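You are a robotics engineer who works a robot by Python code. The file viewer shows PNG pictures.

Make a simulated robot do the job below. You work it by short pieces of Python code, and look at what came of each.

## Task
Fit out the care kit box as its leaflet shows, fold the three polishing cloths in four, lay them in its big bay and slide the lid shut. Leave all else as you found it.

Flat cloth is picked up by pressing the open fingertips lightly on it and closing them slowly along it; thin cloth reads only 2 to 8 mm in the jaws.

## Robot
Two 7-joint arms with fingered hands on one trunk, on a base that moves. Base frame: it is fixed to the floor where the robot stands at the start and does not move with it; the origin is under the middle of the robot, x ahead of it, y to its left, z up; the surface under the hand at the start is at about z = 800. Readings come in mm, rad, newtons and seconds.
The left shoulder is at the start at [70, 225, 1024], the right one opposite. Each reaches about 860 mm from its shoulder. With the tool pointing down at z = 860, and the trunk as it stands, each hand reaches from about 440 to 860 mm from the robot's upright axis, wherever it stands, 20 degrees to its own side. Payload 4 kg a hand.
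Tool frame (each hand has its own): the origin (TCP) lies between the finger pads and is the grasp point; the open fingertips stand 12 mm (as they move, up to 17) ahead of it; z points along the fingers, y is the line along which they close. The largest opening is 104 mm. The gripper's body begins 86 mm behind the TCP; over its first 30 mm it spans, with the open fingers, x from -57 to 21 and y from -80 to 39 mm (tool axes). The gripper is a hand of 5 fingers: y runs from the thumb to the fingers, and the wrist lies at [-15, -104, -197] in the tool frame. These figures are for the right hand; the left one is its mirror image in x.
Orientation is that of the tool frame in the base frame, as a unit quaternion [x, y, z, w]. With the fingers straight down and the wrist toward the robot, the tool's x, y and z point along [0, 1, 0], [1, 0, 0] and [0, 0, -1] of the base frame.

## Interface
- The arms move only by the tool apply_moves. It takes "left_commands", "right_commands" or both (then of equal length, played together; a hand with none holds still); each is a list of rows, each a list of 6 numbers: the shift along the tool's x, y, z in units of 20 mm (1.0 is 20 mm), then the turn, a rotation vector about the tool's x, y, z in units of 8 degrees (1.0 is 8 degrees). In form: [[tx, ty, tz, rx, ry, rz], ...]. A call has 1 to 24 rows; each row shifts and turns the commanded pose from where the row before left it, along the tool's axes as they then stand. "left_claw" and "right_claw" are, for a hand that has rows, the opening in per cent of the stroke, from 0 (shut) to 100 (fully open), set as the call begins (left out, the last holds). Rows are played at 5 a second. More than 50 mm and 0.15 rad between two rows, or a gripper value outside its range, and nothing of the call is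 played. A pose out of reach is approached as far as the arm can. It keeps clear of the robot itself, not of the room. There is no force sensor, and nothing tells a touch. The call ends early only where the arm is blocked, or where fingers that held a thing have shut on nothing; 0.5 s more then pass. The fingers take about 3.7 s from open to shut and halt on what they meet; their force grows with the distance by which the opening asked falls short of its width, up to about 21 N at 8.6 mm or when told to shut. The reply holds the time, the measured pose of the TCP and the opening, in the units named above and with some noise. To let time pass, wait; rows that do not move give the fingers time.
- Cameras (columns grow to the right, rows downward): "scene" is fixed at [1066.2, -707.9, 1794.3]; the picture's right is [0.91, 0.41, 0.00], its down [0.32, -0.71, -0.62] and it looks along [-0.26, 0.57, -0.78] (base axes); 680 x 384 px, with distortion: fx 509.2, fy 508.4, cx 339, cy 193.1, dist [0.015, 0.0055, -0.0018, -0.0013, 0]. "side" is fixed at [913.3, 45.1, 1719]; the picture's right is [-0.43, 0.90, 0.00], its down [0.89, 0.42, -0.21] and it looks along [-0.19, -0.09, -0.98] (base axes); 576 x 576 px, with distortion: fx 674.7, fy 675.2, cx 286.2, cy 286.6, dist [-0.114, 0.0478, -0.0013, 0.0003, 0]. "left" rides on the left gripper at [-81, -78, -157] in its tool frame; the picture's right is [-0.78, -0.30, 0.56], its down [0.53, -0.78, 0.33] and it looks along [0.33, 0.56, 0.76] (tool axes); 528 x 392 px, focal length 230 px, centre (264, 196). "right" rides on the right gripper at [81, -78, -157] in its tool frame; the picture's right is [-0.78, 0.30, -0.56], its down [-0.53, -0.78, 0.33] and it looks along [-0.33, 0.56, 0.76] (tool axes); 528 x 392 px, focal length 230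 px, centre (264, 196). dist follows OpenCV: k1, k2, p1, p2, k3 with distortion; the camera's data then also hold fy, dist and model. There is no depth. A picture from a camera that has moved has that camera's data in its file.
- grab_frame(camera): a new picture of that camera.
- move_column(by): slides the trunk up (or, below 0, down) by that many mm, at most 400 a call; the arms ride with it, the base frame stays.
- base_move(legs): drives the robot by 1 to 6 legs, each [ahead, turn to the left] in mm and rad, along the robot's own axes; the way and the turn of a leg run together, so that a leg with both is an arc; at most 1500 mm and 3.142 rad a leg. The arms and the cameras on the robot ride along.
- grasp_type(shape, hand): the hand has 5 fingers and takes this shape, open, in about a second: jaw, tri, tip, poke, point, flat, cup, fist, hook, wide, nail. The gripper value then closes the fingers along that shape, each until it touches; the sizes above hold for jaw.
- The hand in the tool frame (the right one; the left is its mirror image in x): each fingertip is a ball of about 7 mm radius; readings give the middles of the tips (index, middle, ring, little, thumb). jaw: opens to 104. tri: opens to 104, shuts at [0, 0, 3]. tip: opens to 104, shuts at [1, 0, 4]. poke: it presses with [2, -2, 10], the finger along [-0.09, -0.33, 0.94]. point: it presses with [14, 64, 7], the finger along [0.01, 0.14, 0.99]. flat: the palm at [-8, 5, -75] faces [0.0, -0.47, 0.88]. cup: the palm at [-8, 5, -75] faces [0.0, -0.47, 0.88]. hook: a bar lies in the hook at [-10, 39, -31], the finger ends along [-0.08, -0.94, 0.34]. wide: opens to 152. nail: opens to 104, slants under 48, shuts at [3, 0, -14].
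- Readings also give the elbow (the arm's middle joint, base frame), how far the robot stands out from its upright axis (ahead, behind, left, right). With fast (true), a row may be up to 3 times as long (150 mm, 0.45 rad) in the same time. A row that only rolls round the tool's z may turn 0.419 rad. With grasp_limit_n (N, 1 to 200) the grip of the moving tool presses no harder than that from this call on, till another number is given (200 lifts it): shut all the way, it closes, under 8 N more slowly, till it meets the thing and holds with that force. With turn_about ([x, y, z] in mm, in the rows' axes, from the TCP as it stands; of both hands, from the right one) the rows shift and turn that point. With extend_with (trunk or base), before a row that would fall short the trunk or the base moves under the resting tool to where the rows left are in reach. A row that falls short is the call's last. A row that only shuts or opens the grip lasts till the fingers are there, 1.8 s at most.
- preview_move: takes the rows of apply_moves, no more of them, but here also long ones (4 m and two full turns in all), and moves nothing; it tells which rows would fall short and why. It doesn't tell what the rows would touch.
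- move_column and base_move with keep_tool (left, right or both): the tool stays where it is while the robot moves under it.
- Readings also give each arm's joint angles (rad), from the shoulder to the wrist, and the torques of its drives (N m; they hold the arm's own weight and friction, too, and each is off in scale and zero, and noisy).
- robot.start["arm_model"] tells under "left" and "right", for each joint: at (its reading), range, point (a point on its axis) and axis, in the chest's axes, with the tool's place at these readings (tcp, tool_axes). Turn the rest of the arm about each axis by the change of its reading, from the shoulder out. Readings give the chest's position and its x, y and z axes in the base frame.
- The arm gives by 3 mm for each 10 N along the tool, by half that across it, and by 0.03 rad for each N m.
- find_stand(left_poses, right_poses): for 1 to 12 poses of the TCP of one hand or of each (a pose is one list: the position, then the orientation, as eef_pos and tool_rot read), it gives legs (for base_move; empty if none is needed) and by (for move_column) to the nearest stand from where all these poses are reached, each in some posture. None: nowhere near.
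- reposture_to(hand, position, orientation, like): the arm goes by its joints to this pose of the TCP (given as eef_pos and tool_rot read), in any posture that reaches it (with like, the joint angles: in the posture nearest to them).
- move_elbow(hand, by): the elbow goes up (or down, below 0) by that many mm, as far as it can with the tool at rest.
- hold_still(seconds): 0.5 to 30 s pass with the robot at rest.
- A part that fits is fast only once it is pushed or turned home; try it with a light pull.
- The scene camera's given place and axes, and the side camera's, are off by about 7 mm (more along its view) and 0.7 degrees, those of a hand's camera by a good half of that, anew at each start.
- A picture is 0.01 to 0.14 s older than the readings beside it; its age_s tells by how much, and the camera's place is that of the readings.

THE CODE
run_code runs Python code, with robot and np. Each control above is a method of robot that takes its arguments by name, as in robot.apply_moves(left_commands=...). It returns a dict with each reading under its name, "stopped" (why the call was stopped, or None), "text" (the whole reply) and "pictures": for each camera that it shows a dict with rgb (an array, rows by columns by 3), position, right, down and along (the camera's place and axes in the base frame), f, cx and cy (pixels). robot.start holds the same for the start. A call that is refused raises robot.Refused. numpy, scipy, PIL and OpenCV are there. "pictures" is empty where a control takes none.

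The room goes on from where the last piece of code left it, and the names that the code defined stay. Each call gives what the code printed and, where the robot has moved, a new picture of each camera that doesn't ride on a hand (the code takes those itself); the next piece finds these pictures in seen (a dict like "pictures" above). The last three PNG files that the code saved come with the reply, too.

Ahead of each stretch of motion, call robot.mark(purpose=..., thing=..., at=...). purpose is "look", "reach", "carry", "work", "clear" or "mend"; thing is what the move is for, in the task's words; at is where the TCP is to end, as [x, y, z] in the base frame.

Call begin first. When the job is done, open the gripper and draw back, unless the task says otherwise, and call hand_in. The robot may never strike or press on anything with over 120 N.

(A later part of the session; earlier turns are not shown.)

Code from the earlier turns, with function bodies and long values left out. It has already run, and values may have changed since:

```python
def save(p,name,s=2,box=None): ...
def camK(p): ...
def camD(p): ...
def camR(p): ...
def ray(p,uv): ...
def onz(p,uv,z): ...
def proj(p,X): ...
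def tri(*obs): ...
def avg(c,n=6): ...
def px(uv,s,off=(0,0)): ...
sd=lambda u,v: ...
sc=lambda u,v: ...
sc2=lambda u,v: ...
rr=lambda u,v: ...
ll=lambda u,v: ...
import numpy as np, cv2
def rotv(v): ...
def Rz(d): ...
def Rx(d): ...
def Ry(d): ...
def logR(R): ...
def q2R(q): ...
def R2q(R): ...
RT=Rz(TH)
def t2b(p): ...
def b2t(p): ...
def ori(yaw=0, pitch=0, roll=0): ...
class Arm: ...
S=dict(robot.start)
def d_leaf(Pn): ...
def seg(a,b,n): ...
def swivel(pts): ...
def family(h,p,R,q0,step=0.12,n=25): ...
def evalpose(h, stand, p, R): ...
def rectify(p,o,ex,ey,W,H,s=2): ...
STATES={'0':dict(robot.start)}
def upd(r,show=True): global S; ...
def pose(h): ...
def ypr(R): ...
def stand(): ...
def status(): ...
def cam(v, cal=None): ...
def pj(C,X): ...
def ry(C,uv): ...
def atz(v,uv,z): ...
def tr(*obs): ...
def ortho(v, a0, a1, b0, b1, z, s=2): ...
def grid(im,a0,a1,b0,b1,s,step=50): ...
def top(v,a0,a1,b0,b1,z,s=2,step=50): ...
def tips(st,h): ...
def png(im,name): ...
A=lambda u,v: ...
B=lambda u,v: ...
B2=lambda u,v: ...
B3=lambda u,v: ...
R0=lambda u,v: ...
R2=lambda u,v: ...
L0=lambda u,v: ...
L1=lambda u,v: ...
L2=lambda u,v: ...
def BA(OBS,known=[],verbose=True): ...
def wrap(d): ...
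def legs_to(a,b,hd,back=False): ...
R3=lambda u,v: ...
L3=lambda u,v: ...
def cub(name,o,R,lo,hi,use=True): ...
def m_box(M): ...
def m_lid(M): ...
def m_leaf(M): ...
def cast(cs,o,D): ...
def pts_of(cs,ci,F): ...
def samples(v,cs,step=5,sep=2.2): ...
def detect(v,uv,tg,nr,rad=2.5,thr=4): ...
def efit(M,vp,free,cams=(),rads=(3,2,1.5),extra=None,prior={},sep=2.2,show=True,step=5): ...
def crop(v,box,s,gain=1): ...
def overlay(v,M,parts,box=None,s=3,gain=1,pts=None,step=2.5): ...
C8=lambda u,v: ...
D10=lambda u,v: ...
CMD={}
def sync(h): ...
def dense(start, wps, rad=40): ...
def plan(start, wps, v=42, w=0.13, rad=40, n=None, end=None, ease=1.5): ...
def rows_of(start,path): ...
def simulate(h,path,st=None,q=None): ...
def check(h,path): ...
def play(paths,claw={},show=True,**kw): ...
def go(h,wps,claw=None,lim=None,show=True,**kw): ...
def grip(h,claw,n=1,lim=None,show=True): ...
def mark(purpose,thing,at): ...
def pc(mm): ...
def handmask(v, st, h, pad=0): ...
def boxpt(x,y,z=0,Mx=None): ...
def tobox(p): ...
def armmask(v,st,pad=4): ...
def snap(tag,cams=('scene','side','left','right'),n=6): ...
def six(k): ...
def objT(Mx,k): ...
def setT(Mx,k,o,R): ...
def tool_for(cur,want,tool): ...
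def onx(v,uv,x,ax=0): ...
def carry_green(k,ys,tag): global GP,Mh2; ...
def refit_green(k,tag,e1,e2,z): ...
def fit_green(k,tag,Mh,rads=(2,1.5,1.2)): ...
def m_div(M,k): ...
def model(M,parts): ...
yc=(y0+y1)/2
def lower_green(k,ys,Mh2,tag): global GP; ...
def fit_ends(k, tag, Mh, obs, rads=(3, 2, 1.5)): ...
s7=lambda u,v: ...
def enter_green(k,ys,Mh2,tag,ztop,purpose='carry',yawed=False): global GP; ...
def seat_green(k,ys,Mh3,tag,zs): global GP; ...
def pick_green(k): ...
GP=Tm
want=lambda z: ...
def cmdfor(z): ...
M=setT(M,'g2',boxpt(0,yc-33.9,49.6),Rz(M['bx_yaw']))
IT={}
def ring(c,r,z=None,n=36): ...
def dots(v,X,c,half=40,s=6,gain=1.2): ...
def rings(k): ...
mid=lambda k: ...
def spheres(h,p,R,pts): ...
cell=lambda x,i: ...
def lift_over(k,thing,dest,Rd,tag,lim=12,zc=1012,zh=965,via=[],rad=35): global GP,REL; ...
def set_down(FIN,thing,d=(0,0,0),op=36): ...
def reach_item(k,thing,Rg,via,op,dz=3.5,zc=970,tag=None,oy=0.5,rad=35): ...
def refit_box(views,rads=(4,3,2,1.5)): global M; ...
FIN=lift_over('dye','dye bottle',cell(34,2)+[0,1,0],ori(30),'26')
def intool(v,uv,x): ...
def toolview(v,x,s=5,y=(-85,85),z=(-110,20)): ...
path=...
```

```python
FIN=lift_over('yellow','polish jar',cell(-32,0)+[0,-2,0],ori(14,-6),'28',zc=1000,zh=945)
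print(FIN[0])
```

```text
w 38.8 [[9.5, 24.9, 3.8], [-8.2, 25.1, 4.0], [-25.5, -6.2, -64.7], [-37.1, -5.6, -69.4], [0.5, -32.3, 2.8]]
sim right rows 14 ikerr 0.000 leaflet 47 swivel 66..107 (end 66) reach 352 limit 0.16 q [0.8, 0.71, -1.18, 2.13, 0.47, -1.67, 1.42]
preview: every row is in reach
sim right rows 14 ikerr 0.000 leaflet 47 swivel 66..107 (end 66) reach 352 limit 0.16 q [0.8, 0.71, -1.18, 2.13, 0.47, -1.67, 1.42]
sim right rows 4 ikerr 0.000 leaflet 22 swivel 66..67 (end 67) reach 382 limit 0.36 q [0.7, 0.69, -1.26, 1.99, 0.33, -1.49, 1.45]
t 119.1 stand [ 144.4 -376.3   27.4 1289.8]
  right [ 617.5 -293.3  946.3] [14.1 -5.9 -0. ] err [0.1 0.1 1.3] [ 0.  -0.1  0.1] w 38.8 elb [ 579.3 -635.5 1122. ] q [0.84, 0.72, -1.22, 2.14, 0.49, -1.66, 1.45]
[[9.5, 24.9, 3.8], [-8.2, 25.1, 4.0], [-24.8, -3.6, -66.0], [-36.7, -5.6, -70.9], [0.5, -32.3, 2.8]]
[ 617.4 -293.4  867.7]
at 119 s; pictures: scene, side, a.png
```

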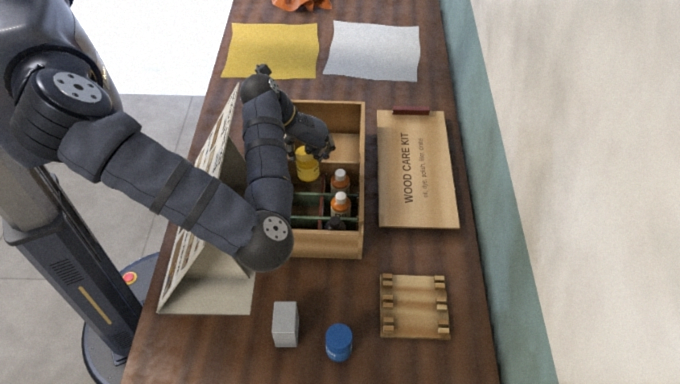

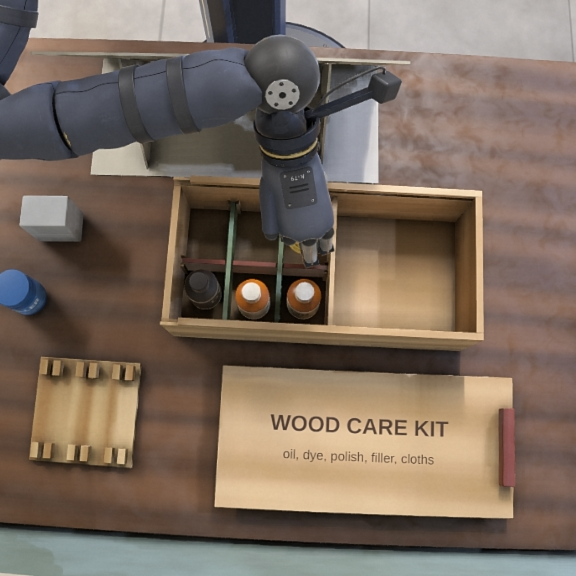

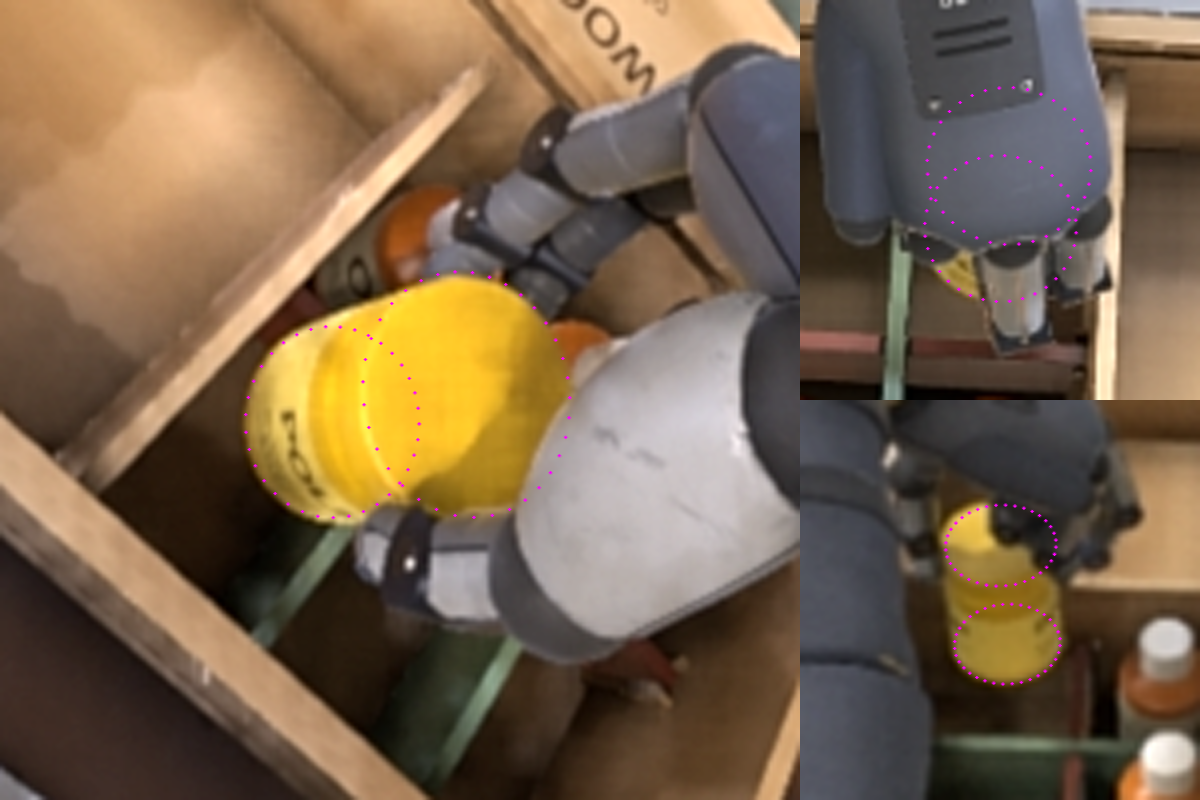

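```python
mark('carry','polish jar',FIN[0])
upd(robot.move_elbow(hand='right',by=70),False); print(b2t(S['right_elbow']),pose('right')[0],CMD['right'][0])
simulate('right',plan(CMD['right'],[FIN]))
if set_down(FIN,'polish jar',(0,0,-0.7),op=56):
    reach_item('blue','filler jar',ori(25,-6),[],64,dz=5.5,tag='29',zc=965)
    snap('29',('scene',)); refit_box(['29_side','29_scene'])
```

```text
[ 612.4 -628.6 1187. ] [ 617.5 -293.3  946.7] [ 617.4 -293.4  945. ]
sim right rows 4 ikerr 0.000 leaflet 29 swivel 84..85 (end 85) reach 382 limit 0.39 q [1.03, 0.72, -1.66, 1.99, 0.45, -1.39, 1.7]
t 121.8 stand [ 144.4 -376.5   27.4 1290.4]
  right [ 617.7 -293.7  868.4] [14.  -5.9 -0. ] err [ 0.3 -0.3  1.4] [ 0.  -0.1 -0. ] w 38.8 elb [ 600.4 -623.6 1154. ] q [1.02, 0.72, -1.65, 1.99, 0.45, -1.39, 1.7]
sim right rows 18 ikerr 0.000 leaflet 32 swivel 84..127 (end 127) reach 430 limit 0.21 q [1.0, 1.67, -1.82, 1.8, 0.95, -0.27, 0.65]
preview: every row is in reach
t 128.1 stand [ 144.2 -376.8   27.4 1291.5]
  right [ 698.4 -678.7  863.5] [24.8 -5.9  0.2] err [ 0.2 -0.2  1.4] [ 0.2 -0.1 -0.3] w 63.4 elb [ 449.  -844.4 1296. ] q [0.98, 1.67, -1.79, 1.8, 0.94, -0.26, 0.66]
bx_a 648.81(0.04), bx_b -270.34(0.05), bx_yaw -0.60(0.02)
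{'29_side': (548, 0.13), '29_scene': (440, 0.12)}
at 128 s; pictures: scene, side, a.png
```

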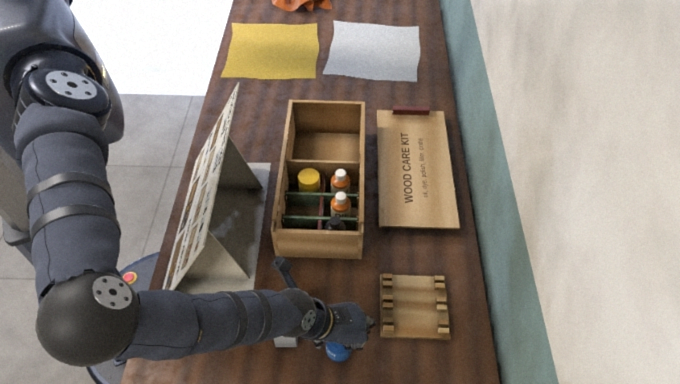

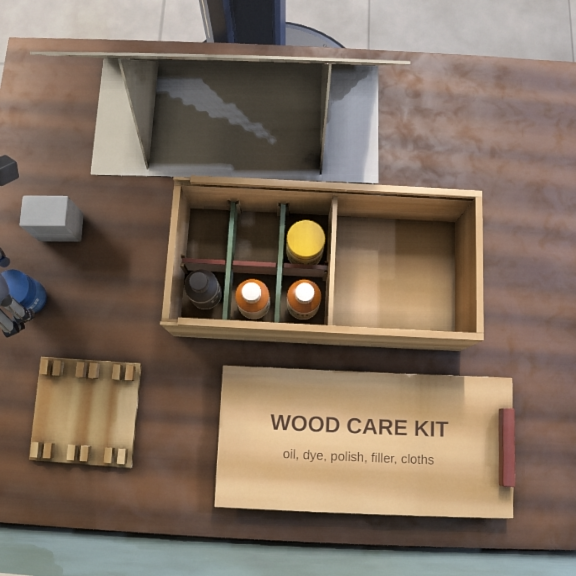

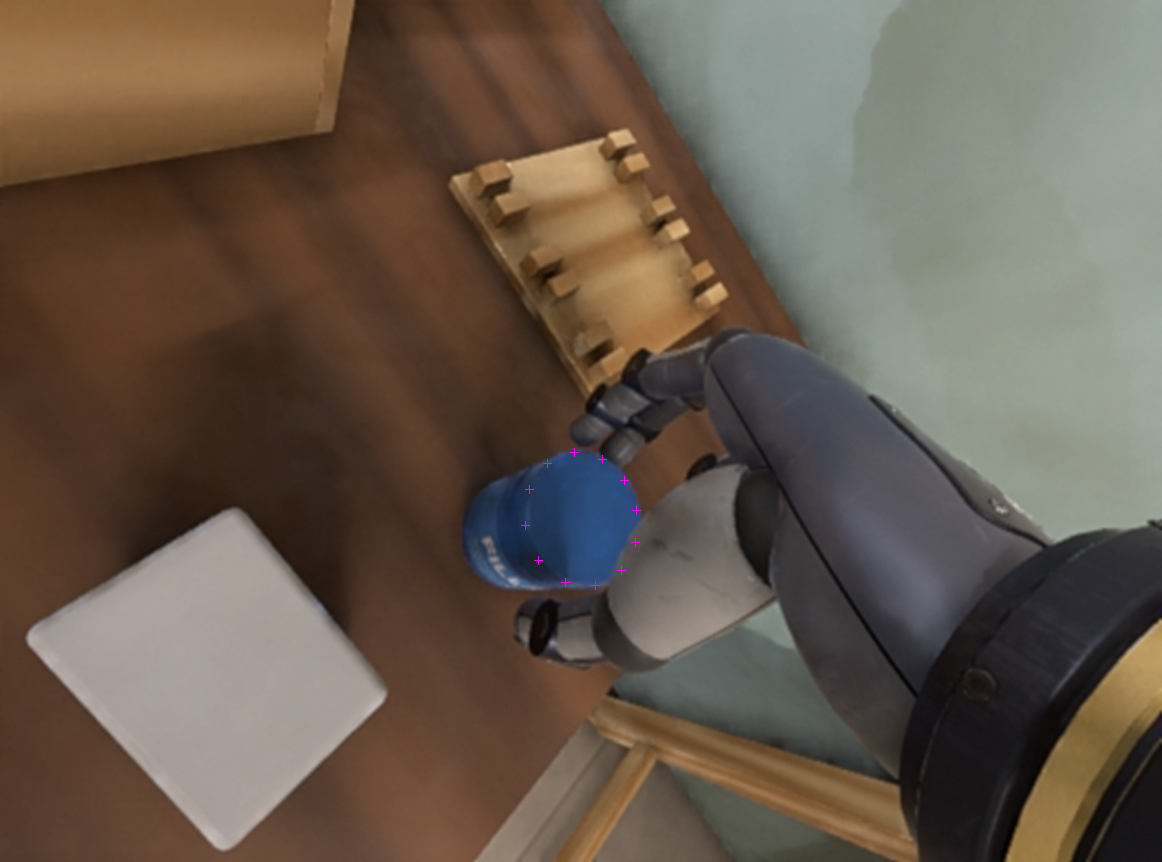

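```python
M=efit(M,{v:['grey'] for v in['29_side','1_scene','29_right','23_right','21_right']},['gr_a','gr_b','gr_z','gr_yaw','gr_W','gr_L'],rads=(4,3,2),step=3)
png(np.hstack([overlay('29_right',M,['grey'],(0,210,200,392),4),overlay('29_side',M,['grey'],(10,180,101,271),8)]),'b.png')
FIN=lift_over('blue','filler jar',cell(-32,1),ori(15,-6),'30',zc=1000,zh=945)
print(FIN[0])
```

```text
gr_a 593.51(0.06), gr_b -645.34(0.05), gr_z 874.05(0.15), gr_yaw 1.67(0.10), gr_W 43.12(0.11), gr_L 63.12(0.10)
{'29_side': (148, 0.39), '1_scene': (117, 0.24), '29_right': (70, 0.23), '23_right': (80, 0.54), '21_right': (36, 0.59)}
w 41.7 [[8.6, 28.0, 3.8], [-9.1, 26.4, 3.8], [-24.5, -7.6, -60.3], [-35.6, -6.9, -66.7], [-0.5, -31.2, 3.1]]
sim right rows 17 ikerr 0.000 leaflet 60 swivel 84..126 (end 85) reach 424 limit 0.13 q [1.03, 0.99, -1.49, 2.27, 0.56, -1.46, 1.57]
preview: every row is in reach
sim right rows 17 ikerr 0.000 leaflet 60 swivel 84..126 (end 85) reach 424 limit 0.13 q [1.03, 0.99, -1.49, 2.27, 0.56, -1.46, 1.57]
sim right rows 4 ikerr 0.000 leaflet 29 swivel 85..87 (end 87) reach 349 limit 0.26 q [0.9, 0.93, -1.58, 2.12, 0.38, -1.32, 1.62]
t 133.7 stand [ 144.5 -376.6   27.4 1290. ]
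  right [ 616.4 -359.5  946. ] [15.1 -6.1 -0.1] err [ 0.1 -0.   1. ] [-0.1  0.1  0.1] w 40.8 elb [ 584.7 -700.5 1193. ] q [1.05, 0.99, -1.51, 2.27, 0.57, -1.46, 1.57]
[[8.6, 28.0, 3.8], [-9.1, 26.4, 3.8], [-25.1, -5.5, -64.5], [-36.3, -5.4, -70.3], [-0.5, -31.2, 3.1]]
[ 616.3 -359.4  868.2]
at 134 s; pictures: scene, side, b.png, a.png
```

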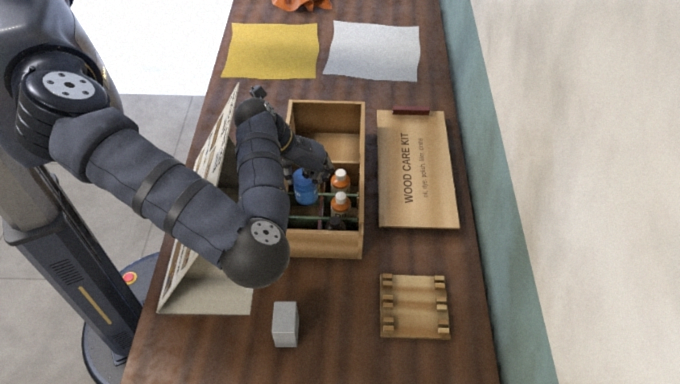

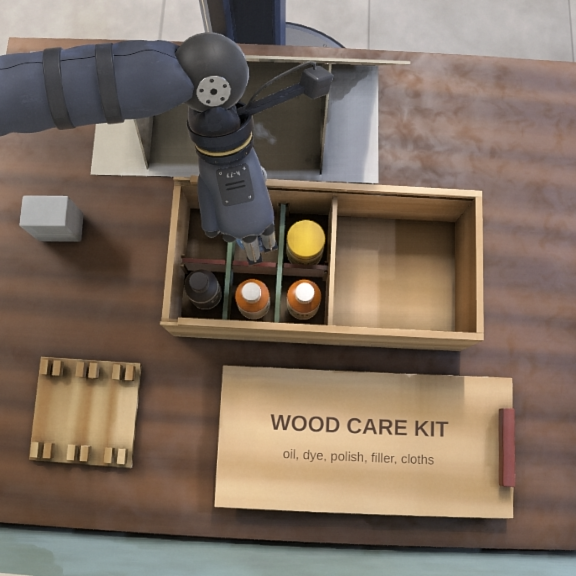

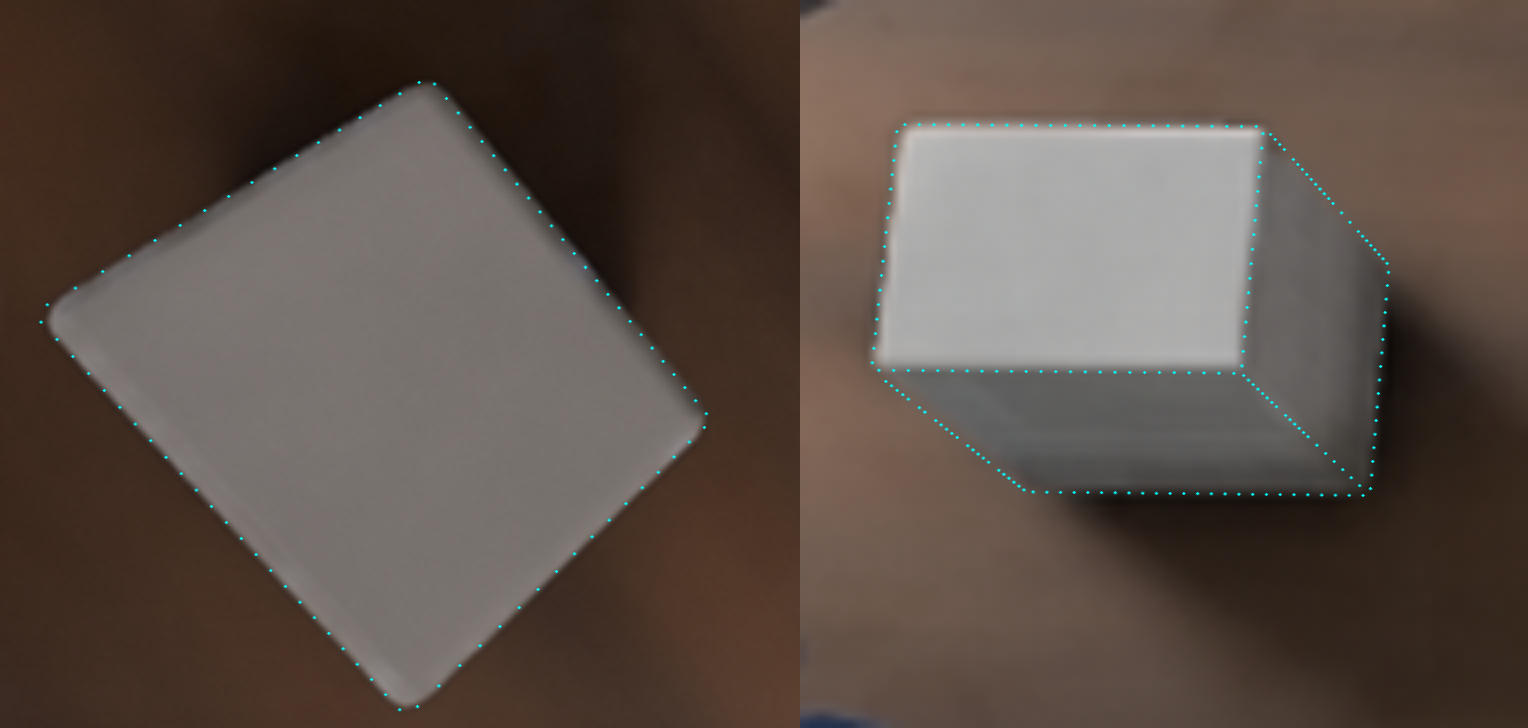

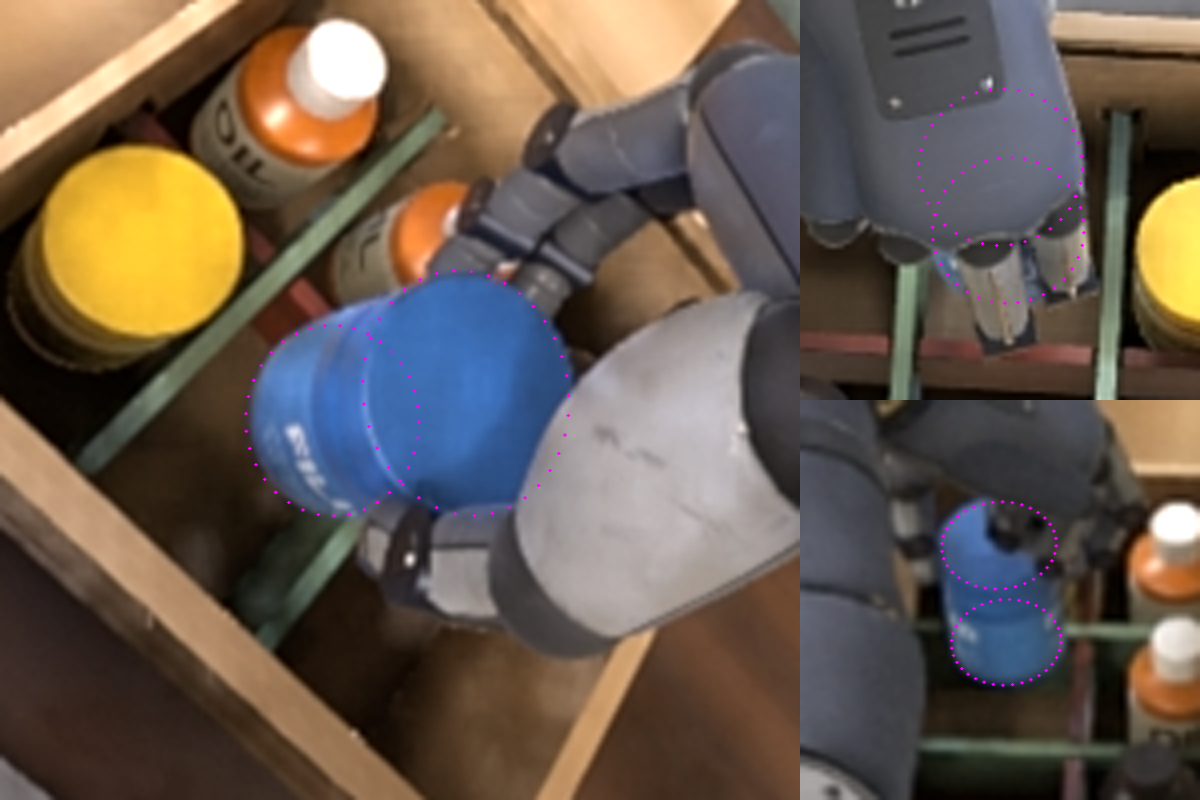

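```python
IT['grey']=np.array([M['gr_a'],M['gr_b'],M['gr_z']])
if set_down(FIN,'filler jar',(0,-0.5,-0.7),op=56):
    reach_item('grey','grey block',ori(90+M['gr_yaw'],-9),[],78,dz=9.5,tag='31',zc=965,oy=-0.5)
    snap('31',('scene',)); refit_box(['31_side','31_scene'])
    png(overlay('31_right',M,['grey'],s=2.2,gain=1.4),'a.png')
```

```text
t 135.6 stand [ 144.4 -376.7   27.4 1290.2]
  right [ 616.6 -360.4  869.1] [15.2 -6.1 -0.1] err [ 0.3 -0.5  1.6] [-0.1  0.1  0.2] w 40.6 elb [ 577.4 -692.  1164. ] q [0.94, 0.94, -1.61, 2.12, 0.39, -1.31, 1.63]
sim right rows 19 ikerr 0.000 leaflet 31 swivel 87..126 (end 126) reach 408 limit 0.13 q [1.01, 1.7, -1.83, 1.89, 2.06, -0.56, -1.43]
preview: every row is in reach
t 141.8 stand [ 144.4 -376.7   27.4 1290.1]
  right [ 594.  -644.7  865.4] [91.6 -8.9 -0.1] err [ 0.2 -0.6  1.4] [ 0.1 -0.1 -0.1] w 78.9 elb [ 439.8 -848.2 1300. ] q [1.0, 1.71, -1.82, 1.89, 2.07, -0.56, -1.43]
bx_a 648.82(0.04), bx_b -270.35(0.05), bx_yaw -0.59(0.02)
{'31_side': (548, 0.13), '31_scene': (458, 0.12)}
at 142 s; pictures: scene, side, a.png
```

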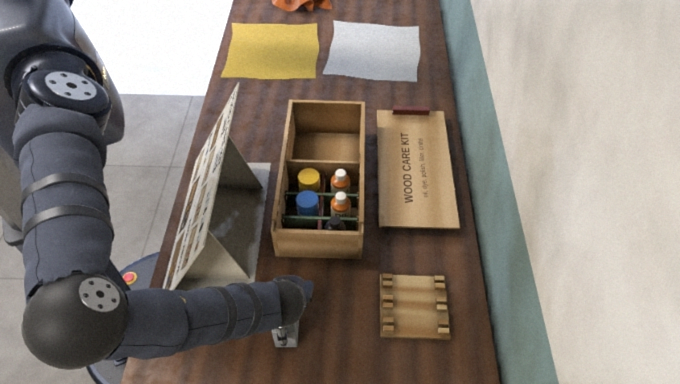

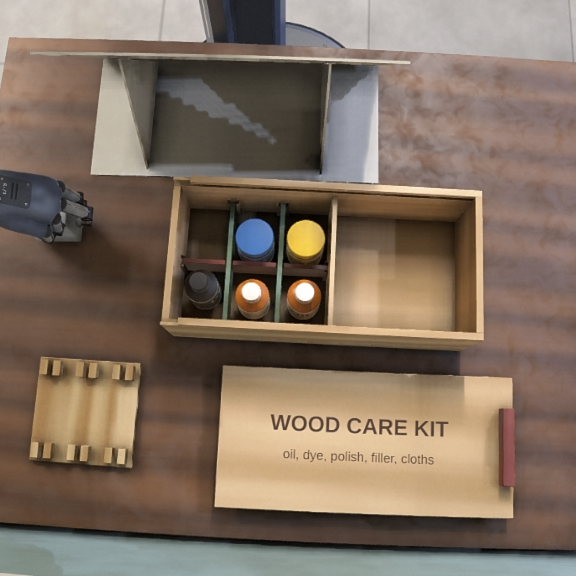

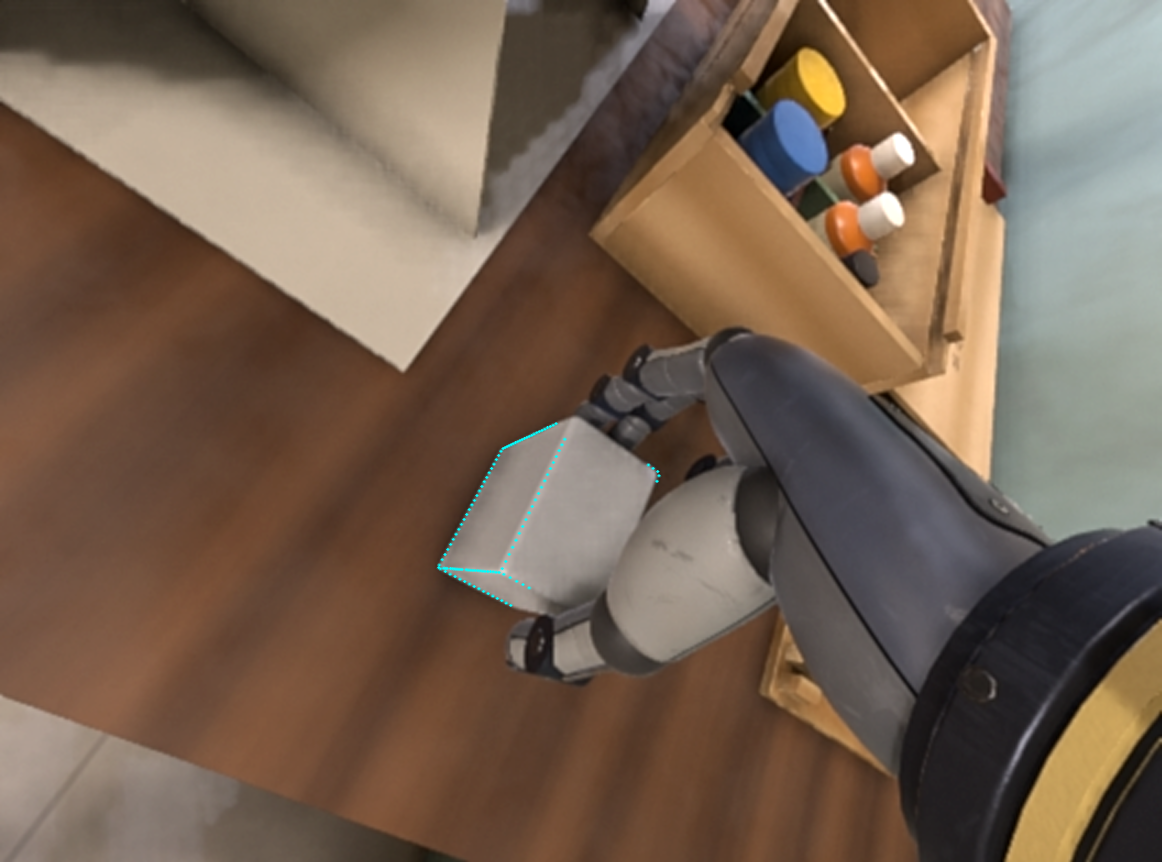

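```python
M0g=dict(M)
FIN=lift_over('grey','grey block',cell(-37.5,2)+[0,2,0],ori(M['bx_yaw'],-9),'32',lim=8,zc=1000,zh=945)
print(FIN[0])
p,R=pose('right'); c=p+R@REL; Ro=R@GP[1].T; Mh=dict(M); Mh.update(gr_a=c[0],gr_b=c[1],gr_z=c[2],gr_yaw=M['gr_yaw']+np.degrees(np.arctan2(Ro[1,0],Ro[0,0])))
print(tobox(c),Mh['gr_yaw'])
png(np.hstack([overlay('32_right',Mh,['box','red','g2','grey'],(150,130,370,340),4,gain=1.4),overlay('32_side',Mh,['box','red','g2','grey'],(160,170,280,310),6)]),'a.png')
```

```text
w 61.4 [[7.8, 35.7, 4.8], [-9.0, 36.1, 3.9], [-24.8, -7.2, -60.2], [-36.2, -8.2, -65.6], [-0.2, -40.4, 3.0]]
sim right rows 21 ikerr 0.000 leaflet 67 swivel 87..125 (end 88) reach 402 limit 0.04 q [0.97, 1.15, -1.45, 2.35, 0.61, -1.52, 1.75]
preview: every row is in reach
sim right rows 21 ikerr 0.000 leaflet 67 swivel 87..125 (end 88) reach 402 limit 0.04 q [0.97, 1.15, -1.45, 2.35, 0.61, -1.52, 1.75]
sim right rows 4 ikerr 0.000 leaflet 28 swivel 89..91 (end 91) reach 326 limit 0.18 q [0.84, 1.08, -1.53, 2.2, 0.43, -1.39, 1.8]
t 148.1 stand [ 144.4 -376.5   27.4 1290.3]
  right [ 611.5 -426.7  946.3] [-0.6 -9.1  0.1] err [ 0.7 -0.6  1.3] [ 0.1  0.1 -0. ] w 59.3 elb [ 558.8 -747.1 1211. ] q [1.0, 1.16, -1.48, 2.35, 0.62, -1.5, 1.75]
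[[7.8, 35.7, 4.8], [-9.0, 36.1, 3.9], [-24.6, -4.9, -65.1], [-37.6, -5.9, -71.2], [-0.2, -40.4, 3.0]]
[ 610.7 -426.1  870.7]
[ -36.5 -156.3  153.8] -90.54144454994922
at 148 s; pictures: scene, side, a.png
```

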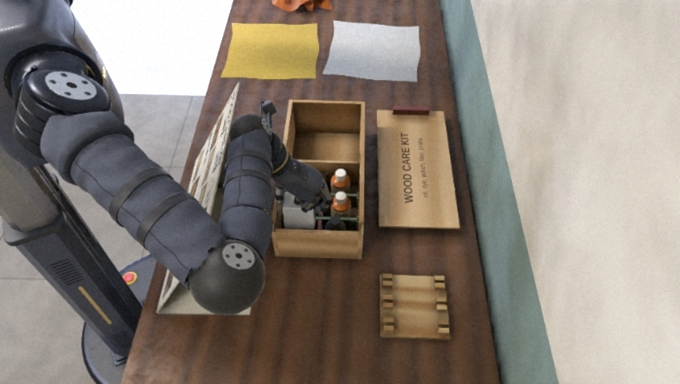

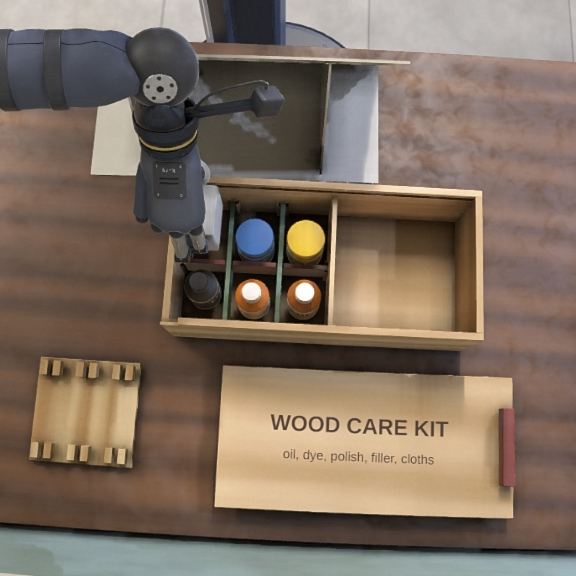

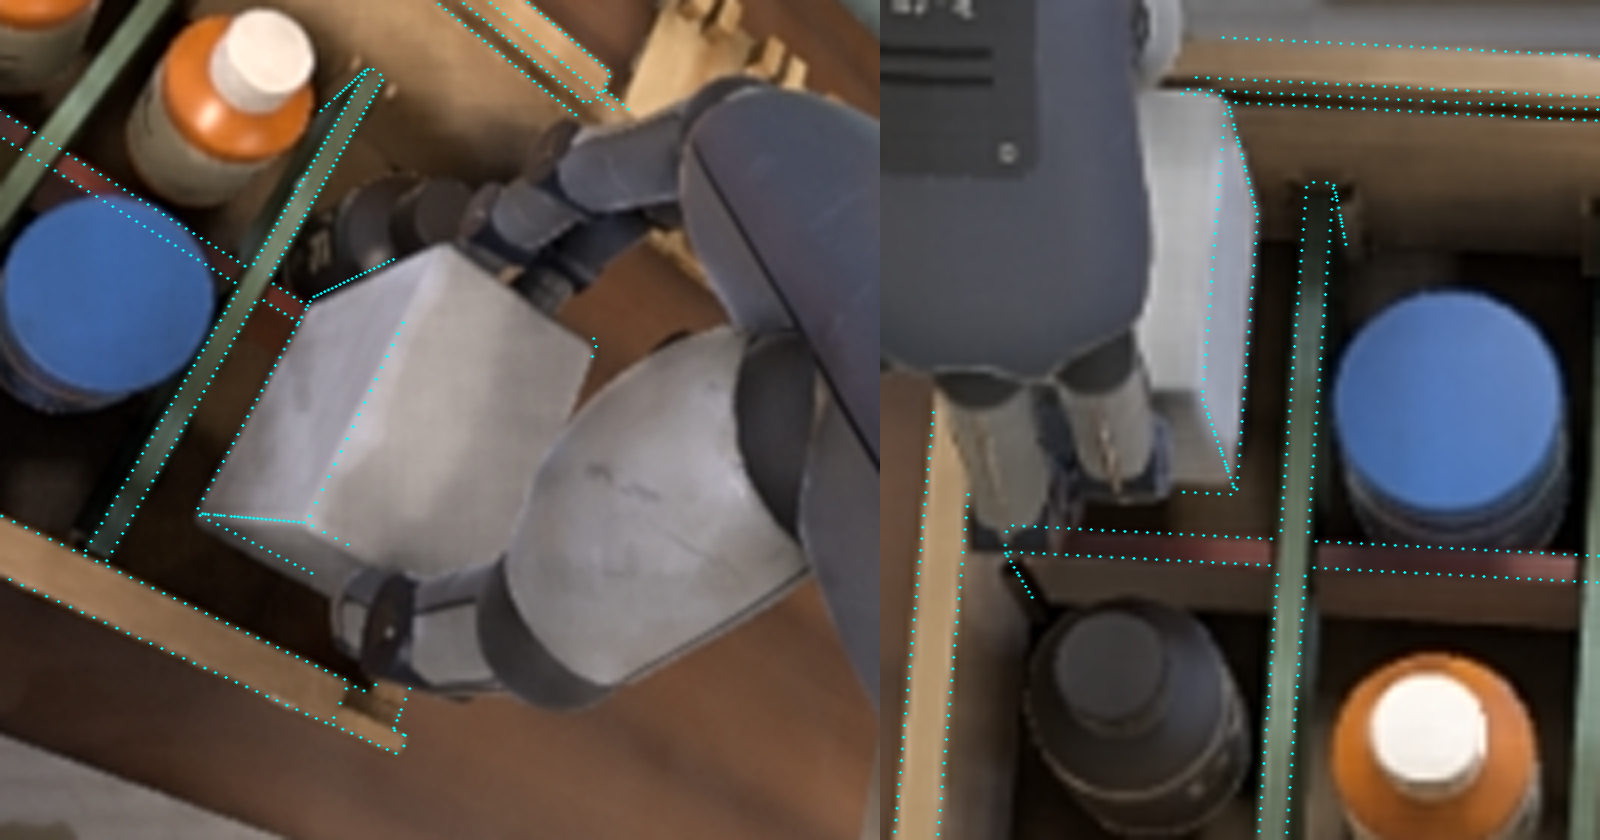

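```python
ok=set_down(FIN,'grey block',(0.3,0.3,-0.7),op=69)
print(S['right_fingertips'])
snap('33')
png(overlay('33_right',M,['box'],(100,100,420,350),4,gain=1.5),'a.png')
png(overlay('33_left',M,[],s=2.6,gain=1.1),'b.png')
png(np.hstack([top('33_scene',280,1020,60,740,801,1.1),top('33_left',280,1020,60,740,801,1.1)]),'c.png')
```

```text
t 149.9 stand [ 144.2 -376.7   27.4 1290.2]
  right [ 611.7 -426.2  872.2] [-0.7 -9.1  0.1] err [ 0.7 -0.4  2.2] [ 0.1  0.1 -0.1] w 60.5 elb [ 557.5 -734.7 1182. ] q [0.89, 1.09, -1.58, 2.2, 0.44, -1.38, 1.82]
[[9.4, 39.1, 3.5], [-9.3, 39.7, 3.2], [-24.1, -4.2, -64.6], [-37.6, -5.9, -71.2], [0.3, -41.5, 2.9]]
at 151 s; pictures: scene, side, a.png, b.png, c.png
```

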